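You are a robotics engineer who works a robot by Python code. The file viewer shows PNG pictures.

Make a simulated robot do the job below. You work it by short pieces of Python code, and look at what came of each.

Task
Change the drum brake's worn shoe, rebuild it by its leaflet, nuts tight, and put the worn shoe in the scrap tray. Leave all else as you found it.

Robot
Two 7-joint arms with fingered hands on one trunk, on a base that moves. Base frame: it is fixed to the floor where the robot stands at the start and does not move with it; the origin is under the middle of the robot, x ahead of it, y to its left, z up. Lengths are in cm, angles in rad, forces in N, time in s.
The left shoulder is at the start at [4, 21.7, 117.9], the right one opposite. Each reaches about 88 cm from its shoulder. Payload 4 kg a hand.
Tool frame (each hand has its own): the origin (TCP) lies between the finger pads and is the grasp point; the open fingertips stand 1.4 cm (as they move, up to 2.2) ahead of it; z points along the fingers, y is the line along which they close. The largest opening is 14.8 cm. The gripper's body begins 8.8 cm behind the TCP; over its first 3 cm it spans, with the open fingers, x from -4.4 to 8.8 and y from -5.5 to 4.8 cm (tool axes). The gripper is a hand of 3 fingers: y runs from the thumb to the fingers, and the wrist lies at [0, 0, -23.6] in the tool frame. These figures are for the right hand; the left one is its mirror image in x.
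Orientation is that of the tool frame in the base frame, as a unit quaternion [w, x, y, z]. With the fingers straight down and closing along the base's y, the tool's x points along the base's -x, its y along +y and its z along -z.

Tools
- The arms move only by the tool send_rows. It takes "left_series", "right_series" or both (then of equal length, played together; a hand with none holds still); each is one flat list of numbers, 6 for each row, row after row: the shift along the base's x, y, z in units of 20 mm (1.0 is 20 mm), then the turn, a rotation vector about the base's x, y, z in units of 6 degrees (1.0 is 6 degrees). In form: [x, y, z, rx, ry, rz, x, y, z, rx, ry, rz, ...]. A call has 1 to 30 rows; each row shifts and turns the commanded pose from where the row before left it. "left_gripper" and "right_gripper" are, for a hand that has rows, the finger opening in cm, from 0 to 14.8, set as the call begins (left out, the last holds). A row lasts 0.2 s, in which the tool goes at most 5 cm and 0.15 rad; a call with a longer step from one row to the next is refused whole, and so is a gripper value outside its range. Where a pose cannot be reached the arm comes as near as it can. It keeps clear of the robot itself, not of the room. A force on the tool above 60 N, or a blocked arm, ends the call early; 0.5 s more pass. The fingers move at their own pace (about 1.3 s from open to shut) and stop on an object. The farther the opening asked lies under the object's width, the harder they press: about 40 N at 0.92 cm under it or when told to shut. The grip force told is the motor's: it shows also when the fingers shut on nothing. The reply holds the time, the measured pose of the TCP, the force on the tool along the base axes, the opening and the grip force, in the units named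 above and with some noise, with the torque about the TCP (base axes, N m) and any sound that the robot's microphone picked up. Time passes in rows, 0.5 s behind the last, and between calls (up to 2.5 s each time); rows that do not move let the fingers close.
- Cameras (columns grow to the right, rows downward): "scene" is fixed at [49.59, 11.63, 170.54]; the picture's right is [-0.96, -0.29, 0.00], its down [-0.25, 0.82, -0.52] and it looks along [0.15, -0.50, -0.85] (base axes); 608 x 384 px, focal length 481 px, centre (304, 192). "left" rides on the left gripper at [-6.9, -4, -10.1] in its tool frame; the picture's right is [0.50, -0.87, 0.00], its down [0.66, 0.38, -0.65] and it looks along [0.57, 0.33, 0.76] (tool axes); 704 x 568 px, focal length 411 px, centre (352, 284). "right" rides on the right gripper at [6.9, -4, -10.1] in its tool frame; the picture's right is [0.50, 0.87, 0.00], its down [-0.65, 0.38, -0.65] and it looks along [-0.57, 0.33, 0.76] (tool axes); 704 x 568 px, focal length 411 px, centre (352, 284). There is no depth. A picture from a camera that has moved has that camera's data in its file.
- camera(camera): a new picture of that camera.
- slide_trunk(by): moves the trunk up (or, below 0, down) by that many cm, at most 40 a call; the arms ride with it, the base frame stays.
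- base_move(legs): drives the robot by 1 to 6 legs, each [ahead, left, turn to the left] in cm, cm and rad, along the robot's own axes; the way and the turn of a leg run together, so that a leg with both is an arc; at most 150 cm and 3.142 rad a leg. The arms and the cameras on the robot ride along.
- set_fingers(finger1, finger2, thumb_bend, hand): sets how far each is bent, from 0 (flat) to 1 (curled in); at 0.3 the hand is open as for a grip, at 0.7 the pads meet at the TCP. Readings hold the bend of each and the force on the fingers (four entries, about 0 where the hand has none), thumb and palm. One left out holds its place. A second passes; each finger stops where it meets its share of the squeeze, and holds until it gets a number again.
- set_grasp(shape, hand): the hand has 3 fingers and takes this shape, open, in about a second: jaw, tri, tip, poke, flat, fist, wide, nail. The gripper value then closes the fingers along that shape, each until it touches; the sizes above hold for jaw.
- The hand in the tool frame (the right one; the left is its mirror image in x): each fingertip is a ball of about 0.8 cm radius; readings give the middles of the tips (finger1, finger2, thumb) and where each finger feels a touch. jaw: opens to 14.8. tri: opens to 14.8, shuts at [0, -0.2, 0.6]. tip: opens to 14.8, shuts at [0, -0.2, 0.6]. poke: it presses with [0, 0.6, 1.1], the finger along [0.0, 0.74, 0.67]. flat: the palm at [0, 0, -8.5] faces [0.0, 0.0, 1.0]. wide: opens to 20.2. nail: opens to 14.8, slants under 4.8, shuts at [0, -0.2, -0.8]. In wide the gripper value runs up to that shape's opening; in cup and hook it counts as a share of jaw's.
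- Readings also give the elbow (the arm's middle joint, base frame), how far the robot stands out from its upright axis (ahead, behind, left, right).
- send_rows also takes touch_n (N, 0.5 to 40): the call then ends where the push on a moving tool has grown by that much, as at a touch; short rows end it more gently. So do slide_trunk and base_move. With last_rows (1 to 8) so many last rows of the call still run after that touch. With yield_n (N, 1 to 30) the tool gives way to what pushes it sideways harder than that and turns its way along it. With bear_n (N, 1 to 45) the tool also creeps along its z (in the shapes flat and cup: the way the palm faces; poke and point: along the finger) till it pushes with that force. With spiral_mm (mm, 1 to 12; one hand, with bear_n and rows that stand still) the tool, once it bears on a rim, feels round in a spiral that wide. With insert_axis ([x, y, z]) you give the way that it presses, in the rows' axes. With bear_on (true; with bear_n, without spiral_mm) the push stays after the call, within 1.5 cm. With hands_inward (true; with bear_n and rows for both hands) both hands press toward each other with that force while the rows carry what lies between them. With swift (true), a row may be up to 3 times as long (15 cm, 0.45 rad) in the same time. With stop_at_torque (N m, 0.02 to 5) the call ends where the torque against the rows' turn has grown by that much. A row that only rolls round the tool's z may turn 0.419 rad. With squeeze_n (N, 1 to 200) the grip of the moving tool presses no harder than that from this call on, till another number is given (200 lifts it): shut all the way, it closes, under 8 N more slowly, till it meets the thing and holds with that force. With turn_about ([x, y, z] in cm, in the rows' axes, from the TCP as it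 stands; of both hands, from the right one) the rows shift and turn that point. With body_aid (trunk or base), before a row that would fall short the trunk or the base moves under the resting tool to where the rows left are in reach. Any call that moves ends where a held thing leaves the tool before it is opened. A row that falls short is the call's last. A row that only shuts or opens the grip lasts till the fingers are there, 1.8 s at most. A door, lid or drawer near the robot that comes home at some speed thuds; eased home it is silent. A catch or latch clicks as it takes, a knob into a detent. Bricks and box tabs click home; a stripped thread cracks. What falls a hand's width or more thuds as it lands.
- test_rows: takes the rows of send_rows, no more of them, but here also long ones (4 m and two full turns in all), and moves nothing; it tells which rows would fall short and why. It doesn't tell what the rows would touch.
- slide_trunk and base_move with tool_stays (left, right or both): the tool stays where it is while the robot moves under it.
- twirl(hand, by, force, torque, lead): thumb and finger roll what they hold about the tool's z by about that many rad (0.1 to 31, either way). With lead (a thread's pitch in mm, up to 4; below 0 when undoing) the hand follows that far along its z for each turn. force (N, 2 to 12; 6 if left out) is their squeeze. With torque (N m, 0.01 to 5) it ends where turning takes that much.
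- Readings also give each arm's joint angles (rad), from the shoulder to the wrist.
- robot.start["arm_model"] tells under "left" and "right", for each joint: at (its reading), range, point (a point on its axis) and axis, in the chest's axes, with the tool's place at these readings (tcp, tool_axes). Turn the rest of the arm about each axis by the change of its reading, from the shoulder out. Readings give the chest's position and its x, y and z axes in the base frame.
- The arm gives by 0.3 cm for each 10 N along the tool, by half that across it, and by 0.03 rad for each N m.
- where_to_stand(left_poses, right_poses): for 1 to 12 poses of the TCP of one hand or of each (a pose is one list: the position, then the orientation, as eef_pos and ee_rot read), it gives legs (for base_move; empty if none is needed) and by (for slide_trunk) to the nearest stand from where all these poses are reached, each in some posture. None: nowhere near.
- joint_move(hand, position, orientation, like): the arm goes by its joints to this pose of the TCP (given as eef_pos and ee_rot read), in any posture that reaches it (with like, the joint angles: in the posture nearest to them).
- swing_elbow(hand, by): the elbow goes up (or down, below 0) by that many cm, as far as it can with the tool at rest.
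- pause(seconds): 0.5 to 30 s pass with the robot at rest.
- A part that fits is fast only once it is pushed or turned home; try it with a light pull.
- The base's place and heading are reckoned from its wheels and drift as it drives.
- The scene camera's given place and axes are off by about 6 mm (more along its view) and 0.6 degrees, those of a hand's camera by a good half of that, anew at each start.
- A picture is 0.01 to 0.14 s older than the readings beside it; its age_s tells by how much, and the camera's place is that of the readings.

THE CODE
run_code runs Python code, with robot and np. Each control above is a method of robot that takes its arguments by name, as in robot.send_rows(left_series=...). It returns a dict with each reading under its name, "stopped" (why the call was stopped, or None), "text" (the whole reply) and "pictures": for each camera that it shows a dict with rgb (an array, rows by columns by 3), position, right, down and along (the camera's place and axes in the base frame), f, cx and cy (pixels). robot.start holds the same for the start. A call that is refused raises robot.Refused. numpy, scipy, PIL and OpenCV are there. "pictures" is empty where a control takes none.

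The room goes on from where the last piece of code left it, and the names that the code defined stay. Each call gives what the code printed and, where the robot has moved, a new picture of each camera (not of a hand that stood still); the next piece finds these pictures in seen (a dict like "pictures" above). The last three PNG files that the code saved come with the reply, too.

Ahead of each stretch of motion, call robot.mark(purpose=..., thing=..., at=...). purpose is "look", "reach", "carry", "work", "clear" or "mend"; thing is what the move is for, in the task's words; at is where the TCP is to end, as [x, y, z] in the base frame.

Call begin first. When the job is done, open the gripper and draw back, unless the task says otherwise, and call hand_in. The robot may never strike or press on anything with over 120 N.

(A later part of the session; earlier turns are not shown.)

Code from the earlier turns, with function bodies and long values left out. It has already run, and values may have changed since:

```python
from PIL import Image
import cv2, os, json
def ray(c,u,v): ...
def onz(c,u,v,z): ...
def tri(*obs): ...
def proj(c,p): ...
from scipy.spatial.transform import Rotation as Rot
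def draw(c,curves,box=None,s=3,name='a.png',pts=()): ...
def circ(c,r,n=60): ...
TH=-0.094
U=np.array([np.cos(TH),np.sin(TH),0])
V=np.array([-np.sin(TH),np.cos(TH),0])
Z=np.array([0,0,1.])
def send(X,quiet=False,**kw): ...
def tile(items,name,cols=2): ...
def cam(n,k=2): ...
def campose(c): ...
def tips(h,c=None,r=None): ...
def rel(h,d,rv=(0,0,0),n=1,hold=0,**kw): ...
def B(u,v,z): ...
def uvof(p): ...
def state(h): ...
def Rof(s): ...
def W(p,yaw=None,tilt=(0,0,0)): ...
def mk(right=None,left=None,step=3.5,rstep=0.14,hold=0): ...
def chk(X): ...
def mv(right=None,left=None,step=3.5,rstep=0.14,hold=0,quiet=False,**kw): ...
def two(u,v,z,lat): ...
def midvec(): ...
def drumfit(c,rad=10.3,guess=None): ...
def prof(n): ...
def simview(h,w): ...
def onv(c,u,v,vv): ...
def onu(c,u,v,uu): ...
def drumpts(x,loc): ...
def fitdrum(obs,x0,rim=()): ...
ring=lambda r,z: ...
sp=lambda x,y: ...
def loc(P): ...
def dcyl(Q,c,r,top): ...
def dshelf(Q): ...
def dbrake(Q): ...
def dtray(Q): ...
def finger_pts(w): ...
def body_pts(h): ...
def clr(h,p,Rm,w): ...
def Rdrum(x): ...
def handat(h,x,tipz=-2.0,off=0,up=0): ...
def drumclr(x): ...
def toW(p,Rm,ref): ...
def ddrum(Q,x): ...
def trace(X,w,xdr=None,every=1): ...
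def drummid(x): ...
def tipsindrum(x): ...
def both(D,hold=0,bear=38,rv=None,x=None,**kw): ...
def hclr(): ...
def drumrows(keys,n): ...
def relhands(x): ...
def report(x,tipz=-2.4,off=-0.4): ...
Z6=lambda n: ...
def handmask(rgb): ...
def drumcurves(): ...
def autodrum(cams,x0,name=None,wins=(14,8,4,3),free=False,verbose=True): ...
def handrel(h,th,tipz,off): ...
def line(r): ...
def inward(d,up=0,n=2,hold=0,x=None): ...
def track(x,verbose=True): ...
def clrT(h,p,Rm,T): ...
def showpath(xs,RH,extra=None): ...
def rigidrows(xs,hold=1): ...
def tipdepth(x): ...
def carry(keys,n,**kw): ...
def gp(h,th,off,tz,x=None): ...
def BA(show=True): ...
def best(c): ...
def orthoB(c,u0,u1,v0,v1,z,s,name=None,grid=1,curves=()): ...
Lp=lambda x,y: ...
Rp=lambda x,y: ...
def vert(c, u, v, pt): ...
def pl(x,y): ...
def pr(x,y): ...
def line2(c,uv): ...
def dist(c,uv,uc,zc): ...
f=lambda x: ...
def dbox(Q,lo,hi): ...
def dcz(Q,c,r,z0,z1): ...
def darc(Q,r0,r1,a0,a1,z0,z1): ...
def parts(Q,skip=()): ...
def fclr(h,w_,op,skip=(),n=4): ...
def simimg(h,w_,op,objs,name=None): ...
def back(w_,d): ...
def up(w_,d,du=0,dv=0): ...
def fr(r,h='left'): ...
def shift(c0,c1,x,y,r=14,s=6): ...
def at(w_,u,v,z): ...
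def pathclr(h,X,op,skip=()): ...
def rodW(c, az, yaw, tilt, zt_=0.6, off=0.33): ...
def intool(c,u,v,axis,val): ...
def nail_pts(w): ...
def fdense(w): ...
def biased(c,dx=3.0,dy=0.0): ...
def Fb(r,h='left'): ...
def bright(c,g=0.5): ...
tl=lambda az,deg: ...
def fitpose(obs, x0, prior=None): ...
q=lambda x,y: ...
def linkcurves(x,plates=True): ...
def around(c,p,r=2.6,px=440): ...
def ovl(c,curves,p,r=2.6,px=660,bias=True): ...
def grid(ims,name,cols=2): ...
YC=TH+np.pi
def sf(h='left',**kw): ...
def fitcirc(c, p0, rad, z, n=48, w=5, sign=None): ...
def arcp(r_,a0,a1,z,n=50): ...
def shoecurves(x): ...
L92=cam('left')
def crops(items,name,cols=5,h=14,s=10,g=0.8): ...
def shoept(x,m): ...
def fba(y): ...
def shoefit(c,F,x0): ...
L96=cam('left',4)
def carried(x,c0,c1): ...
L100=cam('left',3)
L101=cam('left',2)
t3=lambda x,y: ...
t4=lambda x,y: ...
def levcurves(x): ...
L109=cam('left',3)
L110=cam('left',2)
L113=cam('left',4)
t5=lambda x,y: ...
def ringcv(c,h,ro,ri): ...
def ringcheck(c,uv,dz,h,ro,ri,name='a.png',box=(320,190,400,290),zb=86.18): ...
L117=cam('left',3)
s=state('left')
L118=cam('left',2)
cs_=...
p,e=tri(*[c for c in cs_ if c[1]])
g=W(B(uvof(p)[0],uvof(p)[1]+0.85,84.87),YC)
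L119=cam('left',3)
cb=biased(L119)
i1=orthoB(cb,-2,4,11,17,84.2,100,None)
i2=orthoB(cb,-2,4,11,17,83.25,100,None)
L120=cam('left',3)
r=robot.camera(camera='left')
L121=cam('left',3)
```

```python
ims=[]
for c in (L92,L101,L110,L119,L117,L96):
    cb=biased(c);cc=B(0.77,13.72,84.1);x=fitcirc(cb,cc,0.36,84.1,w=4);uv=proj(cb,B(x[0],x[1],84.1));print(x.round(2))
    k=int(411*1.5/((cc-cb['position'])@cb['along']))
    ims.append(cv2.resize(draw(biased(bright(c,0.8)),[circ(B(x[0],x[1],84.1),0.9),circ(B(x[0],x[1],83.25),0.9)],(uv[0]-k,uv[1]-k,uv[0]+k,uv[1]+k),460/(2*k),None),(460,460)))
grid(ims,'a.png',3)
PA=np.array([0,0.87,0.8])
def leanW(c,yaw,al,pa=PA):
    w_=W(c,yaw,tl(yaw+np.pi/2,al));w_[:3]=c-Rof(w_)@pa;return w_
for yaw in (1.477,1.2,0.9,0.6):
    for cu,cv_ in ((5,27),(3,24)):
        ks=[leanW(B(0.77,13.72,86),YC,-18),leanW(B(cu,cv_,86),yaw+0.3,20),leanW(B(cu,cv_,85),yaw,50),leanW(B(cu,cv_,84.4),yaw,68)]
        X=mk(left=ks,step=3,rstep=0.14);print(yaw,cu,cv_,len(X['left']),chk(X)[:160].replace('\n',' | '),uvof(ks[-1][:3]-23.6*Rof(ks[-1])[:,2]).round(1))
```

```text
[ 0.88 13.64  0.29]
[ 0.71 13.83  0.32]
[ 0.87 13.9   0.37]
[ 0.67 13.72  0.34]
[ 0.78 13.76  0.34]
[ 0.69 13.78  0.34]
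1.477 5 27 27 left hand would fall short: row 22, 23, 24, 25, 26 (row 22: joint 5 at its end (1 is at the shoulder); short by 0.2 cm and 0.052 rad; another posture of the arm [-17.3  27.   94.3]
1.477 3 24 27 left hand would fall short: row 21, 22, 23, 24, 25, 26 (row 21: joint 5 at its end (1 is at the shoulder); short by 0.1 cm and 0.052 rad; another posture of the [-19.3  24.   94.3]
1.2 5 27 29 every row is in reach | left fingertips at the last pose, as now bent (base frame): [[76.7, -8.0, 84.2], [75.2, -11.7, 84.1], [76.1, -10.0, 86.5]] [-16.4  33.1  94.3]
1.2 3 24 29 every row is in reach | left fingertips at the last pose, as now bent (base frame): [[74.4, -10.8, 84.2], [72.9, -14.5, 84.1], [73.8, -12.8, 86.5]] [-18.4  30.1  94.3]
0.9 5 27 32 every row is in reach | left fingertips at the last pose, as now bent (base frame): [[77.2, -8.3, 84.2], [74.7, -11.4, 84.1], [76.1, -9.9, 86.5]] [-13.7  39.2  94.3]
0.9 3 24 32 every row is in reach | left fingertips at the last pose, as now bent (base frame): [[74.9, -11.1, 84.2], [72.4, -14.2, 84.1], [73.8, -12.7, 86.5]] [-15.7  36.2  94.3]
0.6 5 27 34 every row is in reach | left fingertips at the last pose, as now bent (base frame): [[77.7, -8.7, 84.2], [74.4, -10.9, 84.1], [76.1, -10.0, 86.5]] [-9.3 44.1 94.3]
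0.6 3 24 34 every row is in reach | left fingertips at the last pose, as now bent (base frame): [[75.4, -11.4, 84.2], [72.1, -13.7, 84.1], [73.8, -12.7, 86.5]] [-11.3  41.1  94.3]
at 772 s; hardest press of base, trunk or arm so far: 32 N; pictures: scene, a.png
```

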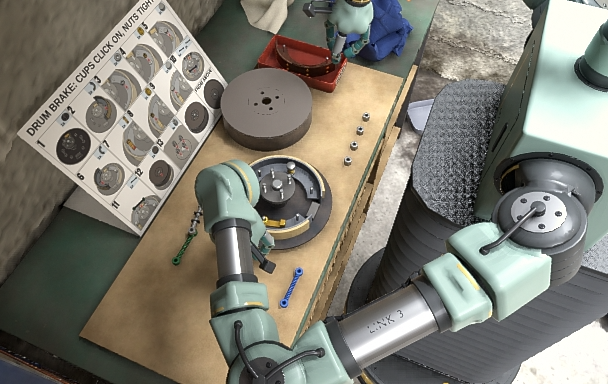

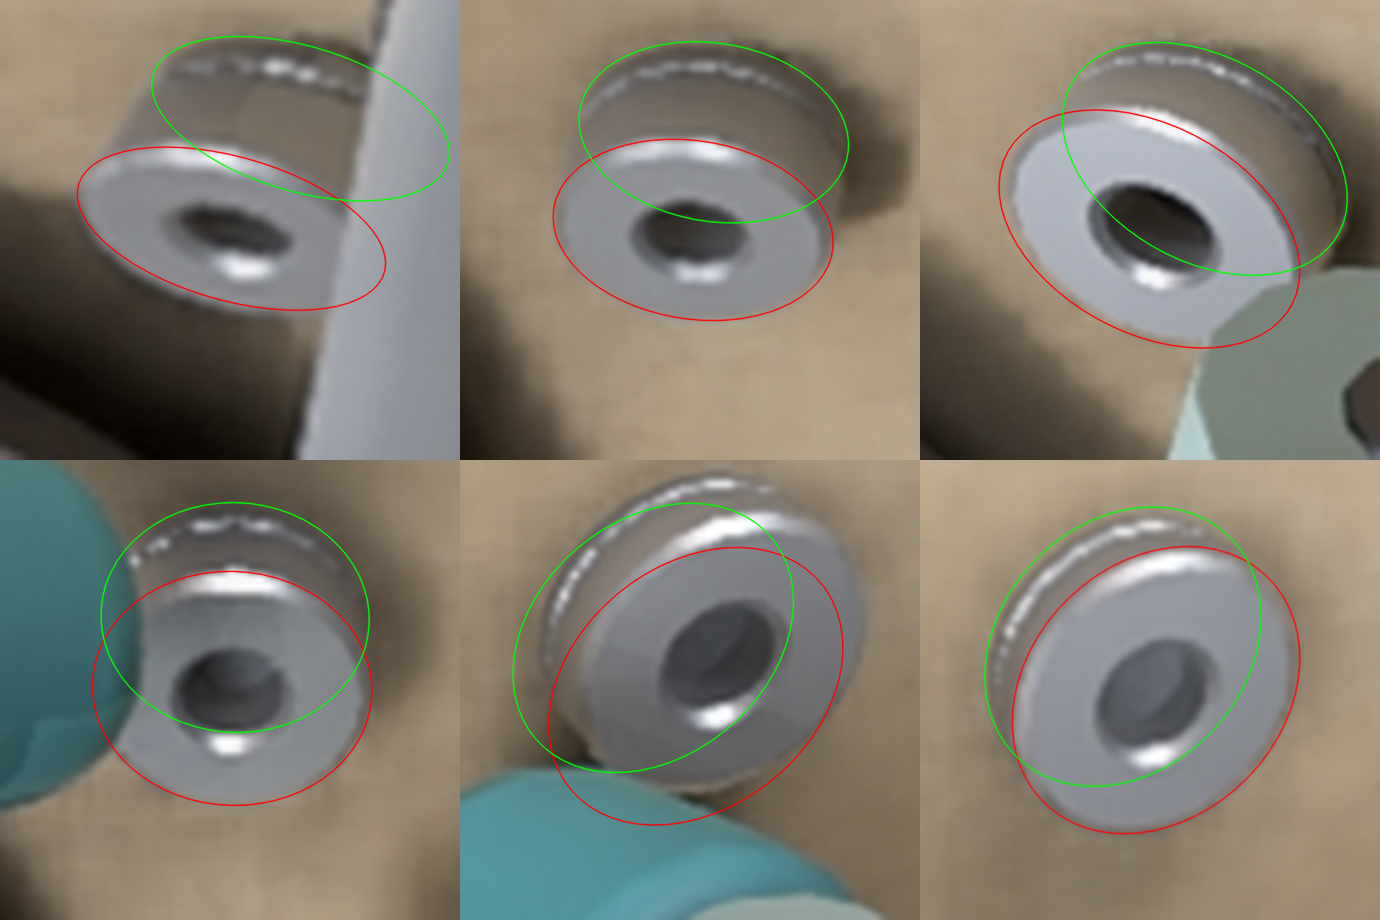

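```python
PA0=np.array([0,0.87,0.62])
k1=leanW(B(0.70,13.8,84.75),YC,-18,PA0);k2=leanW(B(0.70,13.8,84.0),YC,-18,PA0)
X=mk(left=[k1],step=0.6,rstep=0.09);print(chk(X)[:60]);pathclr('left',X,3.0,skip=('cupL','knob'))
r=send(X,quiet=True,touch_n=5);fr(r)
L122=cam('left',2);cb=biased(L122);x=fitcirc(cb,B(0.72,13.76,84.1),0.35,84.1,w=5);p,Rm=campose(L122);print('cup',x.round(2),'in tool',((B(x[0],x[1],84.1)-p)@Rm).round(2))
draw(biased(bright(L122,0.8)),[circ(B(x[0],x[1],84.1),0.88)],(250,160,470,360),5,'a.png');
```

```text
every row is in reach
left fingertips at the last pose, as n
5 rows [('plate', (1.39, 4)), ('rimL', (3.3, 0)), ('webL', (4.04, 0)), ('flange', (8.2, 0))]
t 774.1 p [ 0.74 15.   85.03] Fm [0.9 0.5 0. ] w 2.58 gf 0.0 ff [0.0, 0.0, 0.1, 0.0, 0.0, 0.1] tips [[-2.01, 1.04, 0.61], [2.05, 1.21, 0.59], [0.05, 2.24, -2.72]] touch None 
cup [ 0.82 13.86  0.32] in tool [0.07 0.7  1.12]
at 774 s; hardest press of base, trunk or arm so far: 32 N; pictures: scene, left, a.png
```

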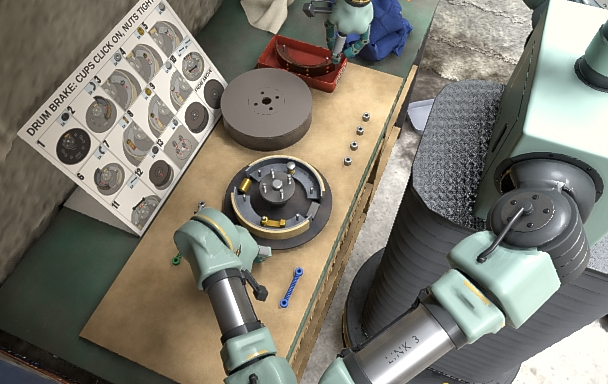

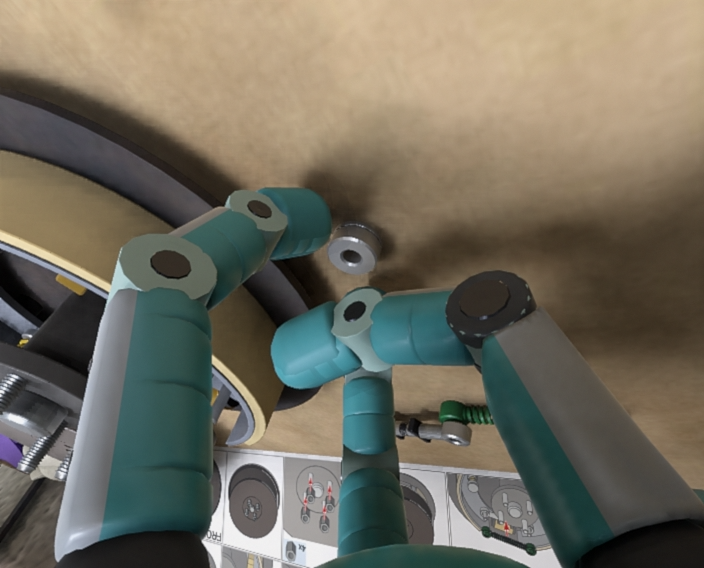

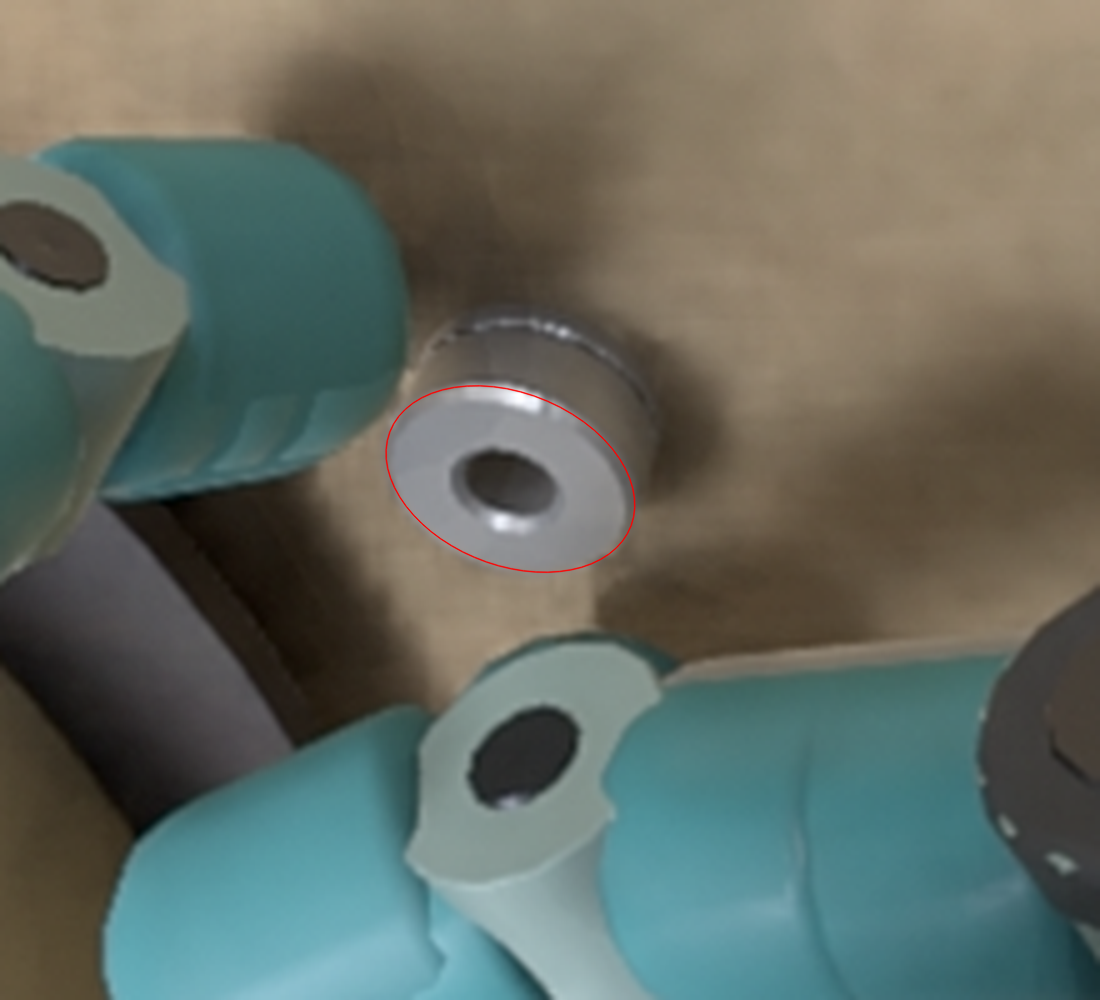

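```python
def toolray(c,u,v):
    o,d=ray(biased(c),u,v);p,Rm=campose(c);return (o-p)@Rm,d@Rm
J={}
for k,(uv,xp) in dict(dist=((355,310),-0.85),mid=((484,297),-1.05),tipc=((302,352),0)).items():
    o,d=toolray(L122,*uv);J[k]=o+d*(xp-o[0])/d[0];print(k,J[k].round(2))
TH_=np.array([[0,J['dist'][1],J['dist'][2],0.95],[0,J['mid'][1],J['mid'][2],1.2],[0,2.24,-2.72,0.9],[0,-4.2,-8.8,1.2]])
Fp=finger_pts(2.2)[:12];A=np.r_[TH_,Fp[1:6],body_pts('left'),[[0,4.8,-8.8,0],[0,-5.5,-8.8,0]]]
for al in (-40,-35,-30,-25,55,60,65,68):
    w_=leanW(B(0,0,84.15),YC,al);h=(w_[:3]+A[:,:3]@Rof(w_).T)[:,2]-A[:,3]-83.25;print(al,h.min().round(2),h.argmin(),h[:2].round(2))
```

```text
dist [-0.85  0.   -2.64]
mid [-1.05 -3.11 -4.01]
tipc [ 0.    2.25 -2.47]
-40 0.83 1 [2.03 0.83]
-35 1.24 4 [2.27 1.36]
-30 1.27 4 [2.49 1.88]
-25 1.28 4 [2.7  2.38]
55 0.22 4 [2.63 5.72]
60 0.09 4 [2.42 5.55]
65 -0.03 4 [2.19 5.34]
68 -0.11 4 [2.04 5.19]
at 774 s; hardest press of base, trunk or arm so far: 32 N; pictures: none, as the robot has not moved
```

```python
PA=np.array([0,0.85,0.78])
k2=leanW(B(0.74,13.8,84.13),YC,-38,PA)
X=mk(left=[up(leanW(B(0.74,13.8,84.13),YC,-36,PA),0.35),k2],step=0.3,rstep=0.07,hold=1);print(chk(X)[:60])
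r=send(X,quiet=True,touch_n=4);fr(r)
L123=cam('left',2);cb=biased(L123);x=fitcirc(cb,B(0.76,13.8,84.1),0.35,84.1,w=5);p,Rm=campose(L123);print('cup',x.round(2),'in tool',((B(x[0],x[1],84.1)-p)@Rm).round(2),'tips',[uvof(t).round(2) for t in tips('left',L123)])
draw(biased(bright(L123,0.8)),[circ(B(x[0],x[1],84.1),0.88)],(250,160,470,360),5,'a.png');
```

```text
every row is in reach
left fingertips at the last pose, as n
t 776.7 p [ 0.83 14.95 84.24] Fm [-0.4  0.5 -0.1] w 2.36 gf 0.0 ff [0.0, 0.1, 0.0, 0.0, 0.0, 0.1] tips [[-2.01, 1.04, 0.61], [2.05, 1.21, 0.59], [0.0, 2.32, -2.41]] touch None 
cup [ 0.77 13.93  0.29] in tool [-0.02  0.81  0.62] tips [array([-1.22, 13.76, 84.25]), array([ 2.84, 13.63, 84.38]), array([ 0.79, 14.59, 87.42])]
at 777 s; hardest press of base, trunk or arm so far: 32 N; pictures: scene, left, a.png
```

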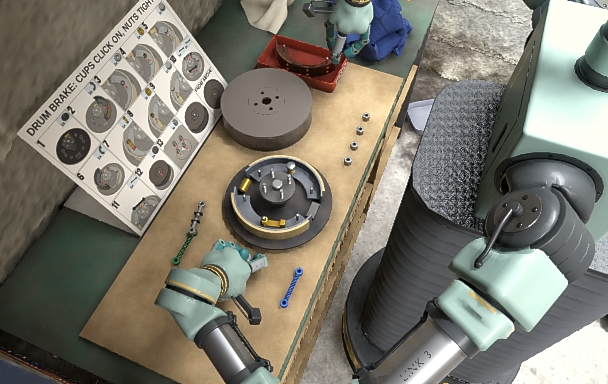

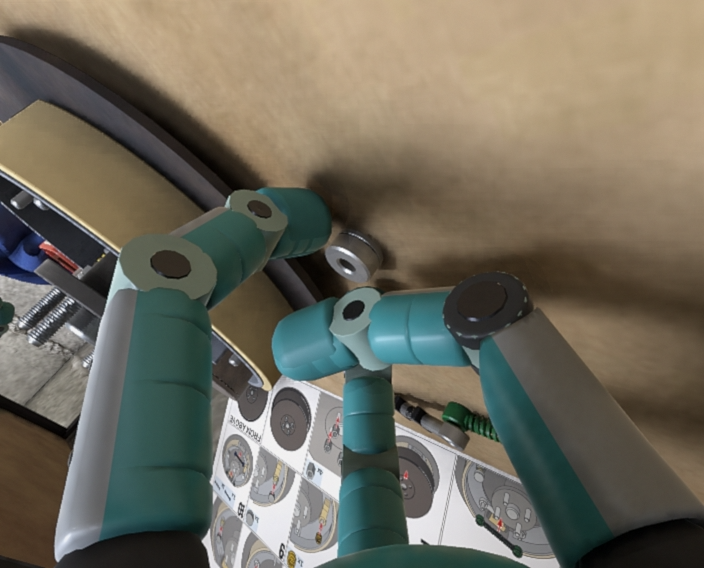

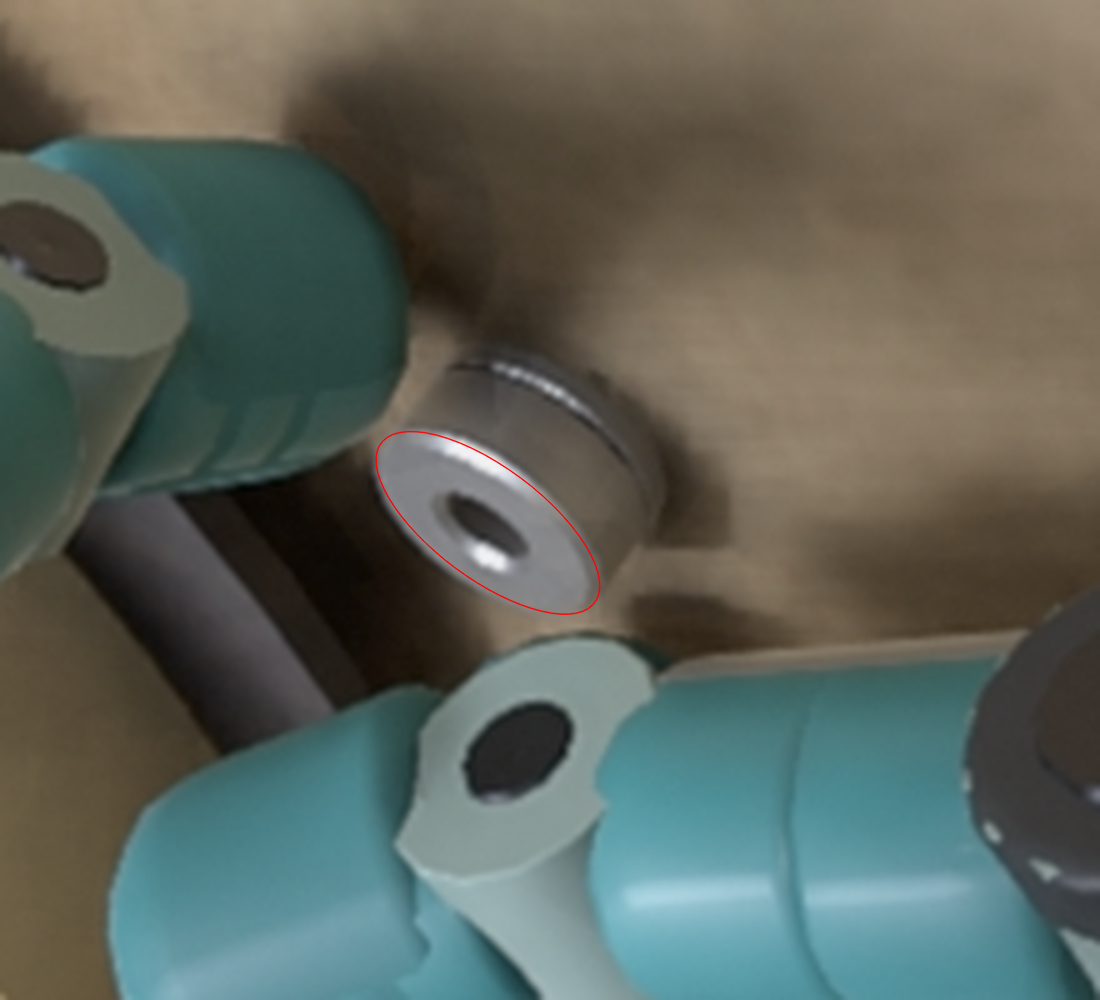

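```python
r=sf(finger1=0.678,finger2=0.678)
L124=cam('left',2)
tile([(bright(c,0.8),(260,170,440,340),3.8) for c in (L123,L124)],'a.png')
```

```text
t 778.2 p [ 0.85 15.03 84.4 ] Fm [-0.2 -0.1  1.4] w 2.36 gf 4.3 ff [5.1, 4.5, 0.0, 0.0, 0.0, 0.1] tips [[-1.54, 0.83, 0.8], [1.26, 0.75, 0.58], [0.07, 2.3, -2.5]] touch [[-1.19, 0.68, 0.98], [0.77, 0.57, 0.81], None] 
  bend [0.64, 0.66, 0.93] fingers
at 778 s; hardest press of base, trunk or arm so far: 32 N; pictures: scene, a.png
```

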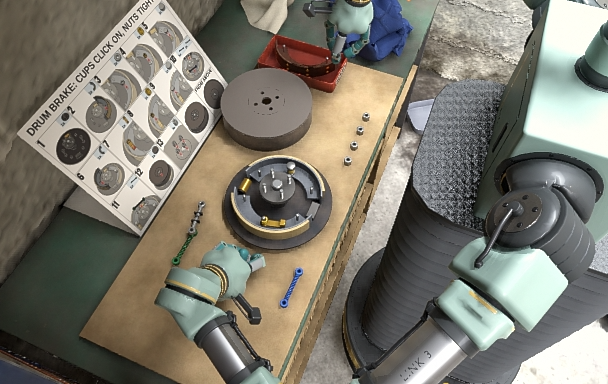

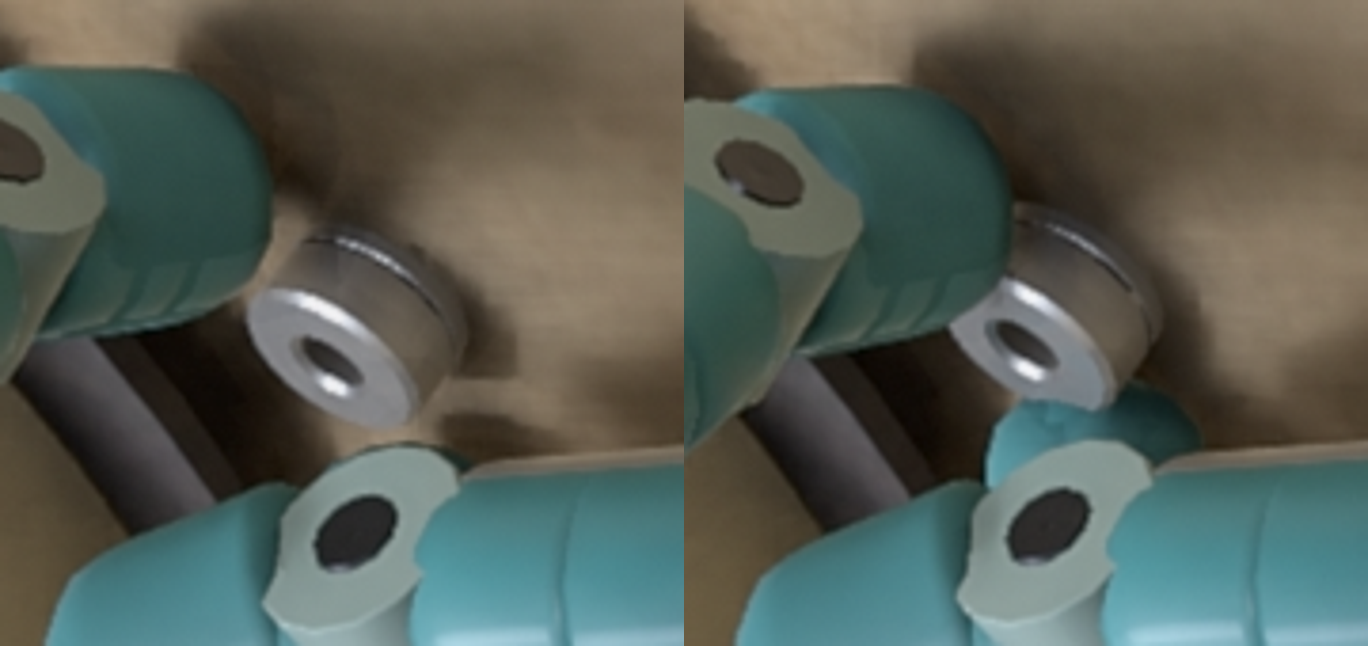

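```python
s=state('left')
robot.mark(purpose='work',thing='hold-down cup (turning it right side up)',at=[float(a) for a in B(3.5,24.5,84.5)])
r=mv(left=[up(s,1.2,0,0.3)],step=0.4,hold=1,quiet=True);fr(r)
L125=cam('left',3)
tile([(bright(c,0.8),(260,170,440,340),3.8) for c in (L124,L125)],'a.png')
```

```text
t 779.6 p [ 0.78 15.21 85.44] Fm [ 0.2 -0.8  1.6] w 2.49 gf 3.4 ff [3.3, 3.3, 0.0, 0.0, 0.0, 0.0] tips [[-1.54, 0.83, 0.8], [1.17, 0.55, 0.63], [0.02, 2.26, -2.53]] touch [[-1.02, 0.68, 0.72], [0.52, 0.59, 0.67], None]
at 780 s; hardest press of base, trunk or arm so far: 32 N; pictures: scene, left, a.png
```

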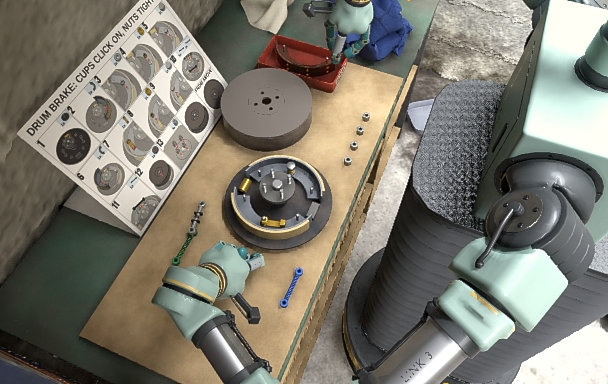

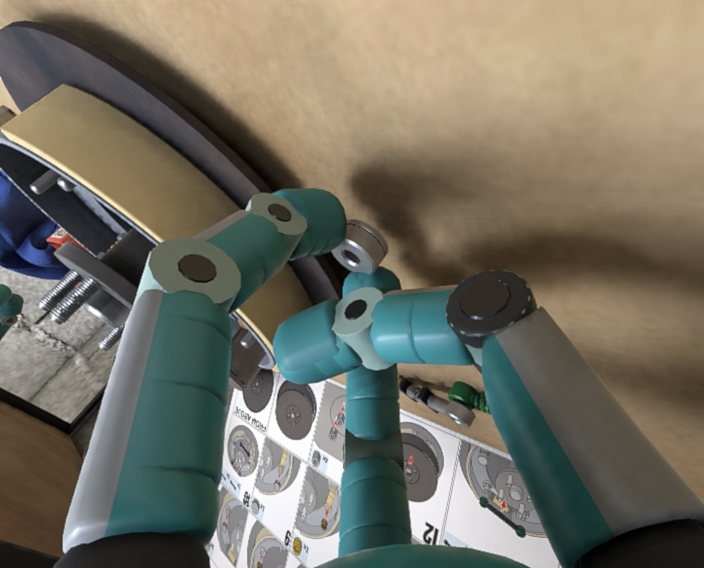

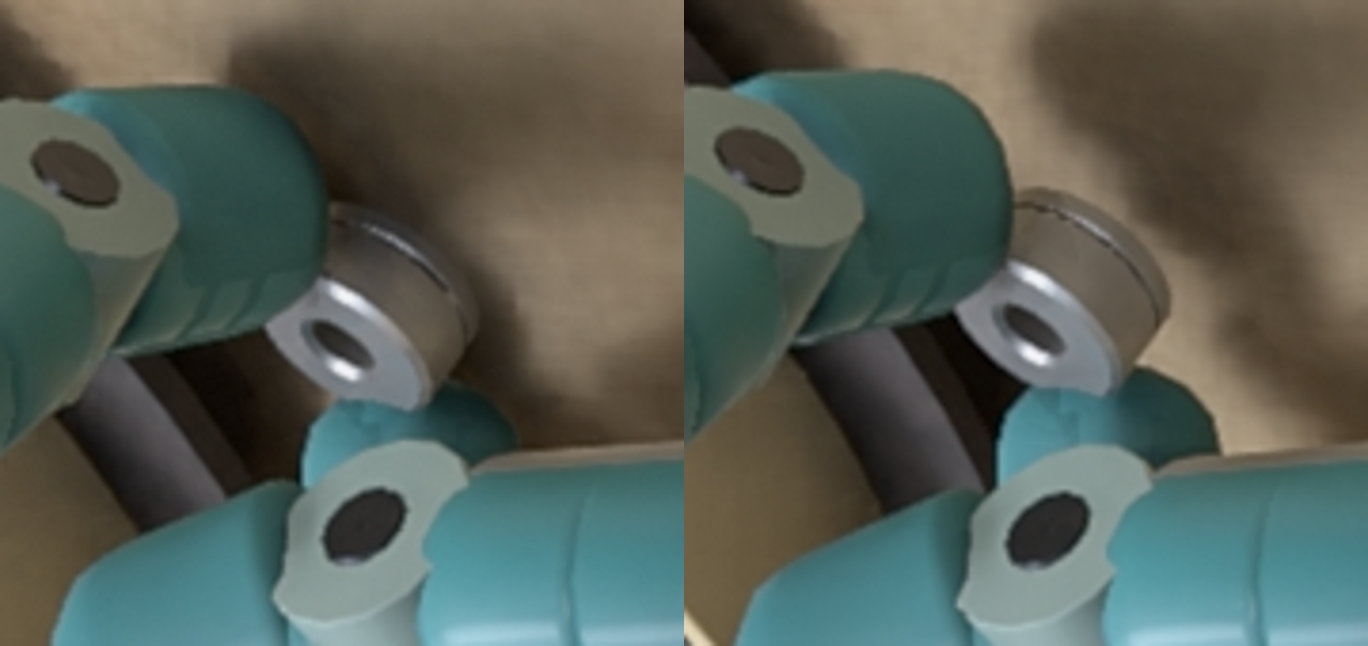

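```python
PC=np.array([-0.22,0.66,0.72])   # pinch centre in the tool
def pinW(c,yaw,az,deg,pa=PC):
    w_=W(c,yaw,tl(az,deg));w_[:3]=c-Rof(w_)@pa;return w_
HA=np.r_[TH_,finger_pts(2.0)[2:6],finger_pts(2.0)[8:12],body_pts('left')]
def boardclr(X,h='left',A=None):
    A=HA if A is None else A
    s=state(h);p=s[:3].copy();Rm=Rof(s);out=[]
    for a_ in X[h]:
        p=p+a_[:3]*2;Rm=Rot.from_rotvec(a_[3:]*np.radians(6)).as_matrix()@Rm
        Q=loc(p+A[:,:3]@Rm.T);D=parts(Q,('cupL',));hh=Q[:,2]-A[:,3]-83.25
        out.append((round(float(hh.min()),1),int(hh.argmin()),round(float(min((v-A[:,3]).min() for v in D.values())),1),round(float((p+Rm@PC)[2]),1)))
    return out
YF=1.1;FS=(3.5,24.5)
ks=[pinW(B(1.6,17.5,85.9),2.6,1.7,30),pinW(B(2.6,21.3,86.0),2.0,2.15,29),pinW(B(3.3,23.8,85.7),1.45,2.52,40),pinW(B(*FS,85.1),YF,YF+np.pi/2,51)]
X=mk(left=ks,step=1.2,rstep=0.12);print(len(X['left']),chk(X)[:200]);print(boardclr(X))
```

```text
21 every row is in reach
left fingertips at the last pose, as now bent (base frame): [[75.0, -11.1, 84.9], [73.8, -13.6, 85.3], [71.1, -10.9, 85.9]]
[(2.4, 1, 4.4, 85.3), (2.8, 1, 4.9, 85.5), (3.2, 1, 5.6, 85.7), (3.4, 8, 6.2, 85.8), (3.3, 8, 6.7, 85.9), (3.2, 8, 7.1, 85.9), (3.1, 8, 7.5, 86.0), (2.9, 8, 7.8, 86.0), (2.8, 8, 8.2, 86.0), (2.7, 8, 8.5, 86.0), (2.5, 8, 8.7, 86.0), (2.4, 8, 9.0, 85.9), (2.2, 8, 9.3, 85.9), (2.1, 8, 9.5, 85.8), (2.0, 8, 9.7, 85.8), (2.0, 8, 9.9, 85.7), (1.9, 8, 10.0, 85.7), (1.8, 8, 10.1, 85.5), (1.7, 8, 10.3, 85.3), (1.6, 8, 10.3, 85.2), (1.6, 4, 10.4, 85.1)]
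at 780 s; hardest press of base, trunk or arm so far: 32 N; pictures: scene
```

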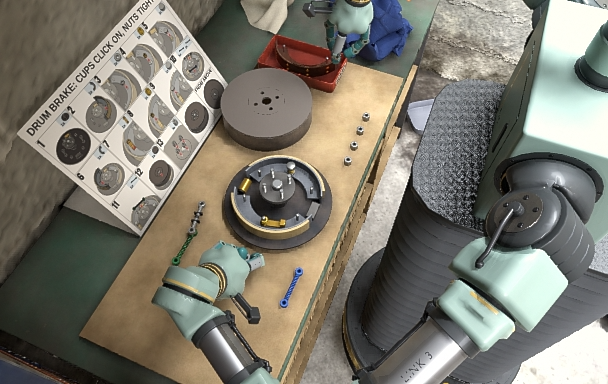

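```python
r=send({'left':X['left'][:11]},quiet=True);fr(r);print(uvof(r['left_elbow']).round(1))
if min(r['left_finger forces'][:2])>1.5 and not r['stopped']:
    r=send({'left':np.r_[X['left'][11:],np.zeros((1,6))]},quiet=True);fr(r);print(uvof(r['left_elbow']).round(1),r['left_joint angles'])
L126=cam('left',3);S126=cam('scene',3)
tile([(bright(c,0.8),(260,170,440,340),3.8) for c in (L125,L126)],'a.png')
```

```text
t 783.1 p [ 3.16 21.92 86.72] Fm [-0.5 -0.7 -0.8] w 2.49 gf 3.4 ff [3.2, 3.2, 0.1, 0.0, 0.0, 0.1] tips [[-1.74, 0.81, 0.85], [1.17, 0.55, 0.63], [0.02, 2.26, -2.53]] touch [[-1.1, 0.78, 0.71], [0.64, 0.66, 0.71], None] 
[-28.9  43.9 109.3]
t 785.7 p [ 3.23 24.21 86.18] Fm [-0.6 -0.9  0. ] w 2.5 gf 3.0 ff [3.1, 3.3, 0.0, 0.0, 0.0, 0.0] tips [[-1.74, 0.81, 0.85], [1.17, 0.55, 0.63], [0.02, 2.26, -2.53]] touch [[-1.04, 0.67, 0.75], [0.55, 0.66, 0.65], None] 
[-35.1  46.5 111.1] [0.445, 1.398, -0.934, 2.115, -2.73, 0.553, 0.648]
at 786 s; hardest press of base, trunk or arm so far: 32 N; pictures: scene, left, a.png
```

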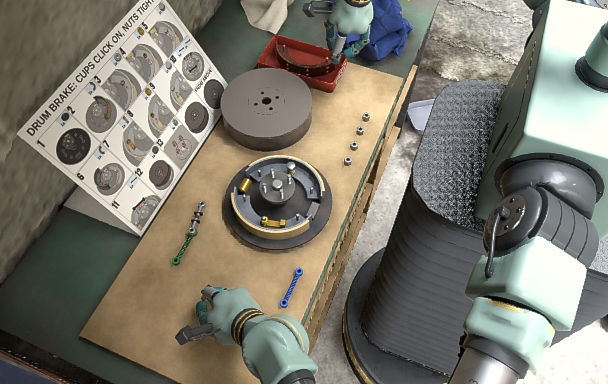

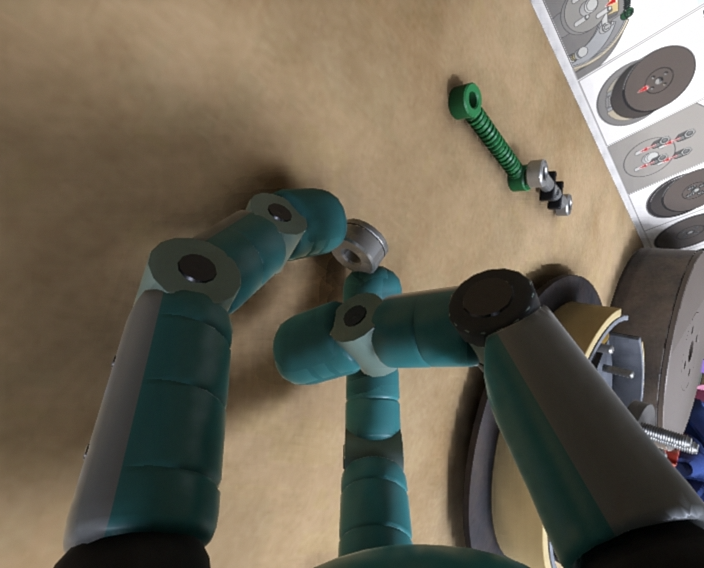

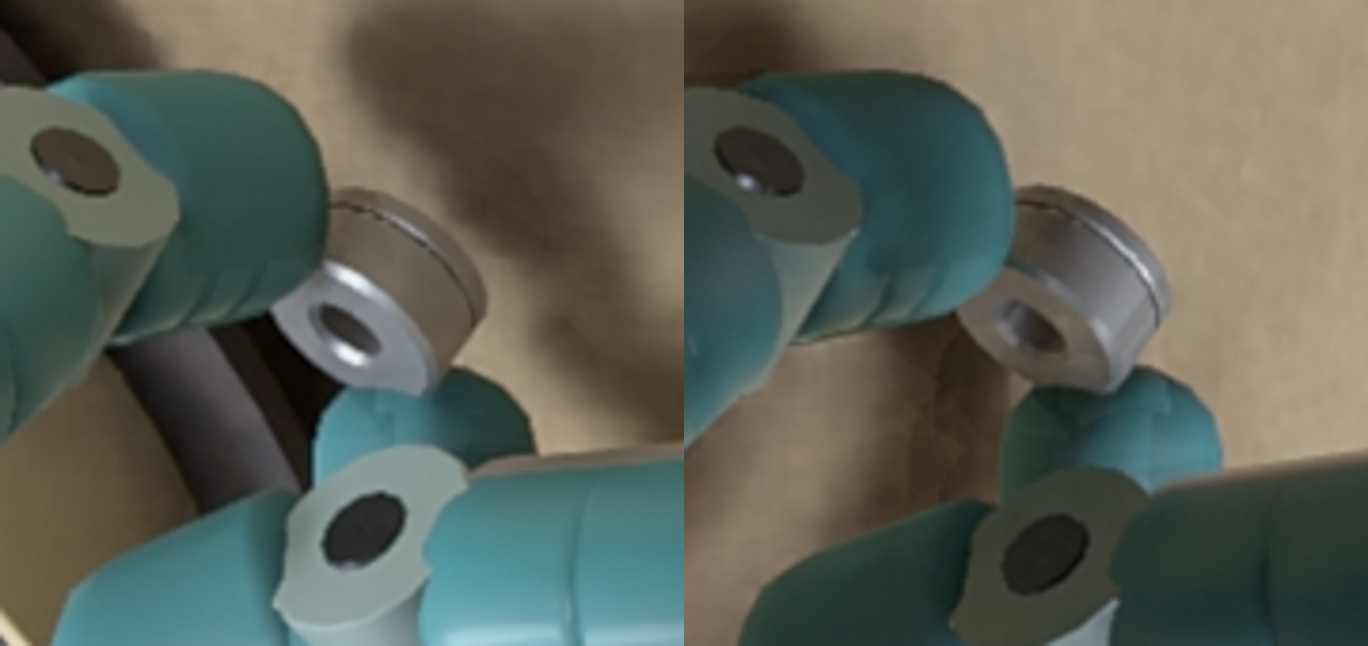

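```python
s=state('left')
r=mv(left=[up(s,-0.6)],step=0.3,quiet=True,touch_n=2.5);fr(r)
if not r['stopped']:
    r=mv(left=[up(s,-1.15)],step=0.11,hold=1,quiet=True,touch_n=1.8);fr(r)
L127=cam('left',3);p,Rm=campose(L127);print('pinch',uvof(p+Rm@PC).round(2),[uvof(t).round(2) for t in tips('left',L127)])
tile([(bright(c,0.8),(260,170,440,340),3.8) for c in (L126,L127)],'a.png')
```

```text
t 786.6 p [ 3.43 24.39 85.35] Fm [-0.1 -0.  -1. ] w 2.49 gf 2.8 ff [3.2, 3.2, 0.1, 0.0, 0.0, 0.0] tips [[-1.74, 0.81, 0.85], [1.17, 0.55, 0.63], [0.02, 2.26, -2.53]] touch [[-1.13, 0.71, 0.81], [0.59, 0.52, 0.73], None] 
t 788.5 p [ 3.35 24.34 85.07] Fm [0.1 0.2 0.4] w 2.57 gf 4.0 ff [4.4, 3.4, 0.0, 0.1, 0.0, 0.0] tips [[-1.62, 0.76, 0.69], [1.17, 0.55, 0.63], [0.02, 2.26, -2.53]] touch [[-1.27, 0.61, 0.88], [0.6, 0.62, 0.51], None] stopped in row 7 (left hand): the force on the tool changed by as much as was asked; the commanded pose now lies on the row's line, as far along as the tool got
pinch [ 3.48 24.49 84.08] [array([ 3.91, 25.82, 84.02]), array([ 2.98, 23.2 , 84.22]), array([ 0.11, 25.56, 84.91])]
at 788 s; hardest press of base, trunk or arm so far: 32 N; pictures: scene, left, a.png
```

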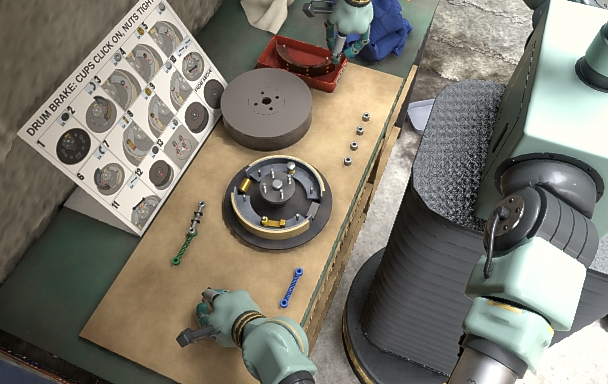

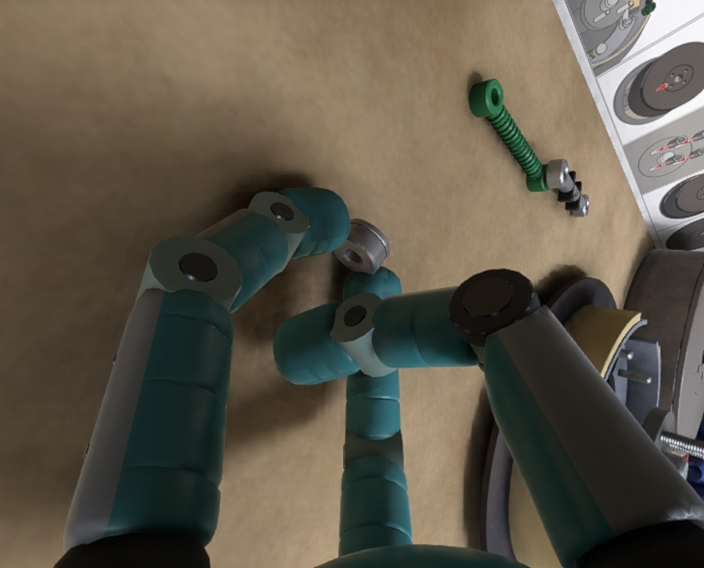

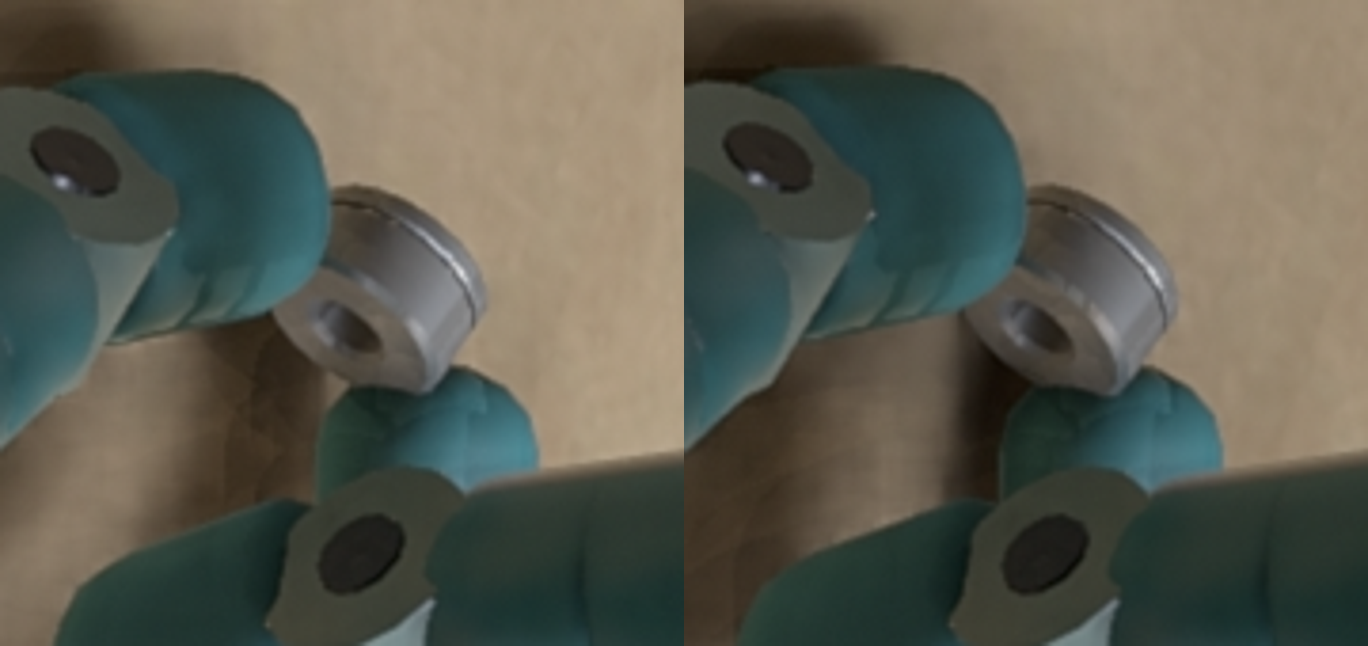

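```python
r=rel('left',Z*0.1,n=1,quiet=True)
r=sf(finger1=0.615,finger2=0.625)
L128=cam('left',3)
tile([(bright(c,0.7),(260,170,440,340),3.8) for c in (L127,L128)],'a.png')
```

```text
t 791.6 p [ 3.29 24.24 85.24] Fm [-0.   0.2  0.8] w 2.54 gf 0.4 ff [1.6, 0.2, 0.1, 0.1, 0.0, 0.1] tips [[-2.13, 0.91, 0.72], [2.0, 1.05, 0.58], [0.02, 2.2, -2.43]] touch [[-1.86, 1.26, 1.59], None, None] 
  bend [0.62, 0.62, 0.94] fingers
at 792 s; hardest press of base, trunk or arm so far: 32 N; pictures: scene, a.png
```

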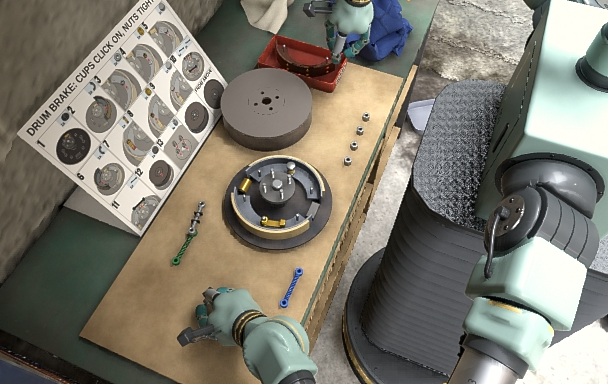

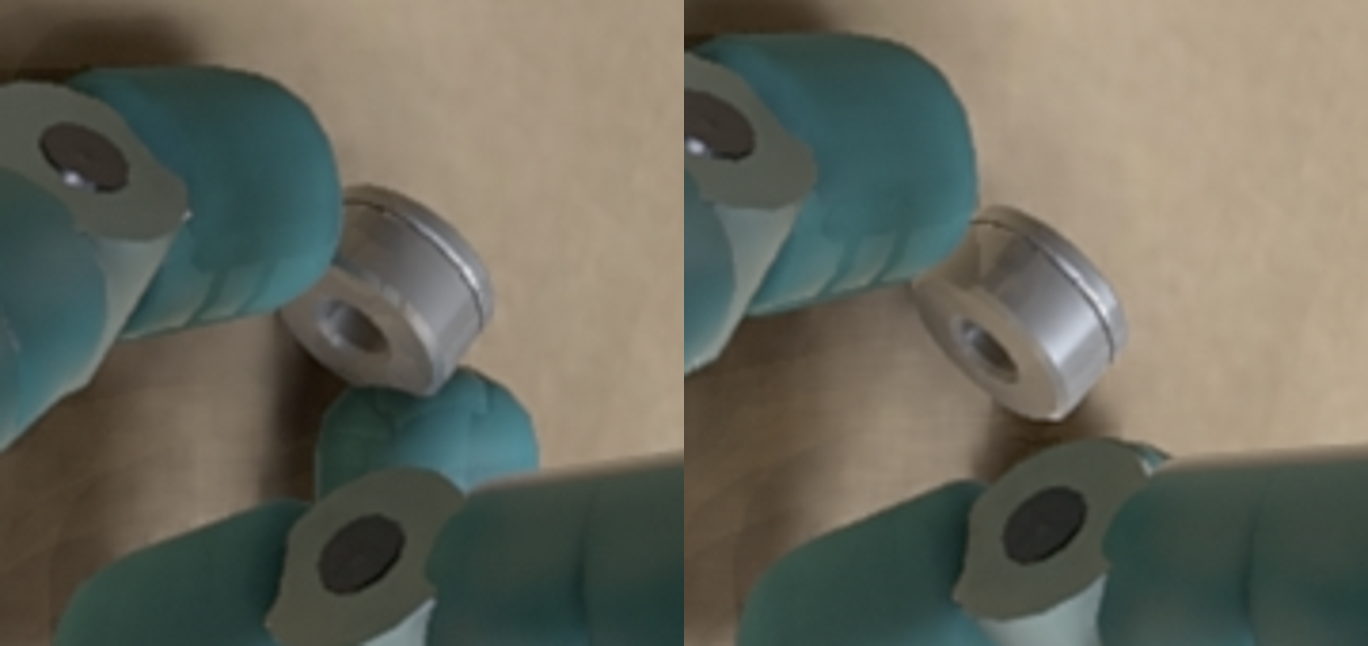

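```python
def cupcv(x,r_=0.88,h=0.87):
    # x: centre u,v,z, azimuth (bench) and elevation of the axis that points to the hole's side
    a=np.cos(x[4])*(np.cos(x[3])*U+np.sin(x[3])*V)+np.sin(x[4])*Z;e1=np.cross(a,Z) if abs(a[2])<0.99 else U;e1=e1-a*(a@e1);e1/=np.linalg.norm(e1);e2=np.cross(a,e1)
    t=np.linspace(0,2*np.pi,61)[:,None];ring=np.cos(t)*e1+np.sin(t)*e2;c=B(*x[:3])
    return [c+a*h/2+ring*r_,c-a*h/2+ring*r_,c+a*h/2+ring*0.36]
cb=biased(L128);hole=uvof(onz(cb,260+(986-684)/3.8,170+350/3.8,84.13));print(hole.round(2))
ims=[]
for daz in (-0.2,-0.1,0,0.1):
    az=YF+np.pi/2-TH+daz;xc=np.r_[hole[0]-0.435*np.cos(az),hole[1]-0.435*np.sin(az),84.13,az,0]
    ims.append(draw(biased(bright(L128,0.7)),cupcv(xc),(305,210,395,295),7,None))
grid(ims,'a.png')
```

```text
[ 3.29 24.56 84.13]
at 792 s; hardest press of base, trunk or arm so far: 32 N; pictures: a.png
```

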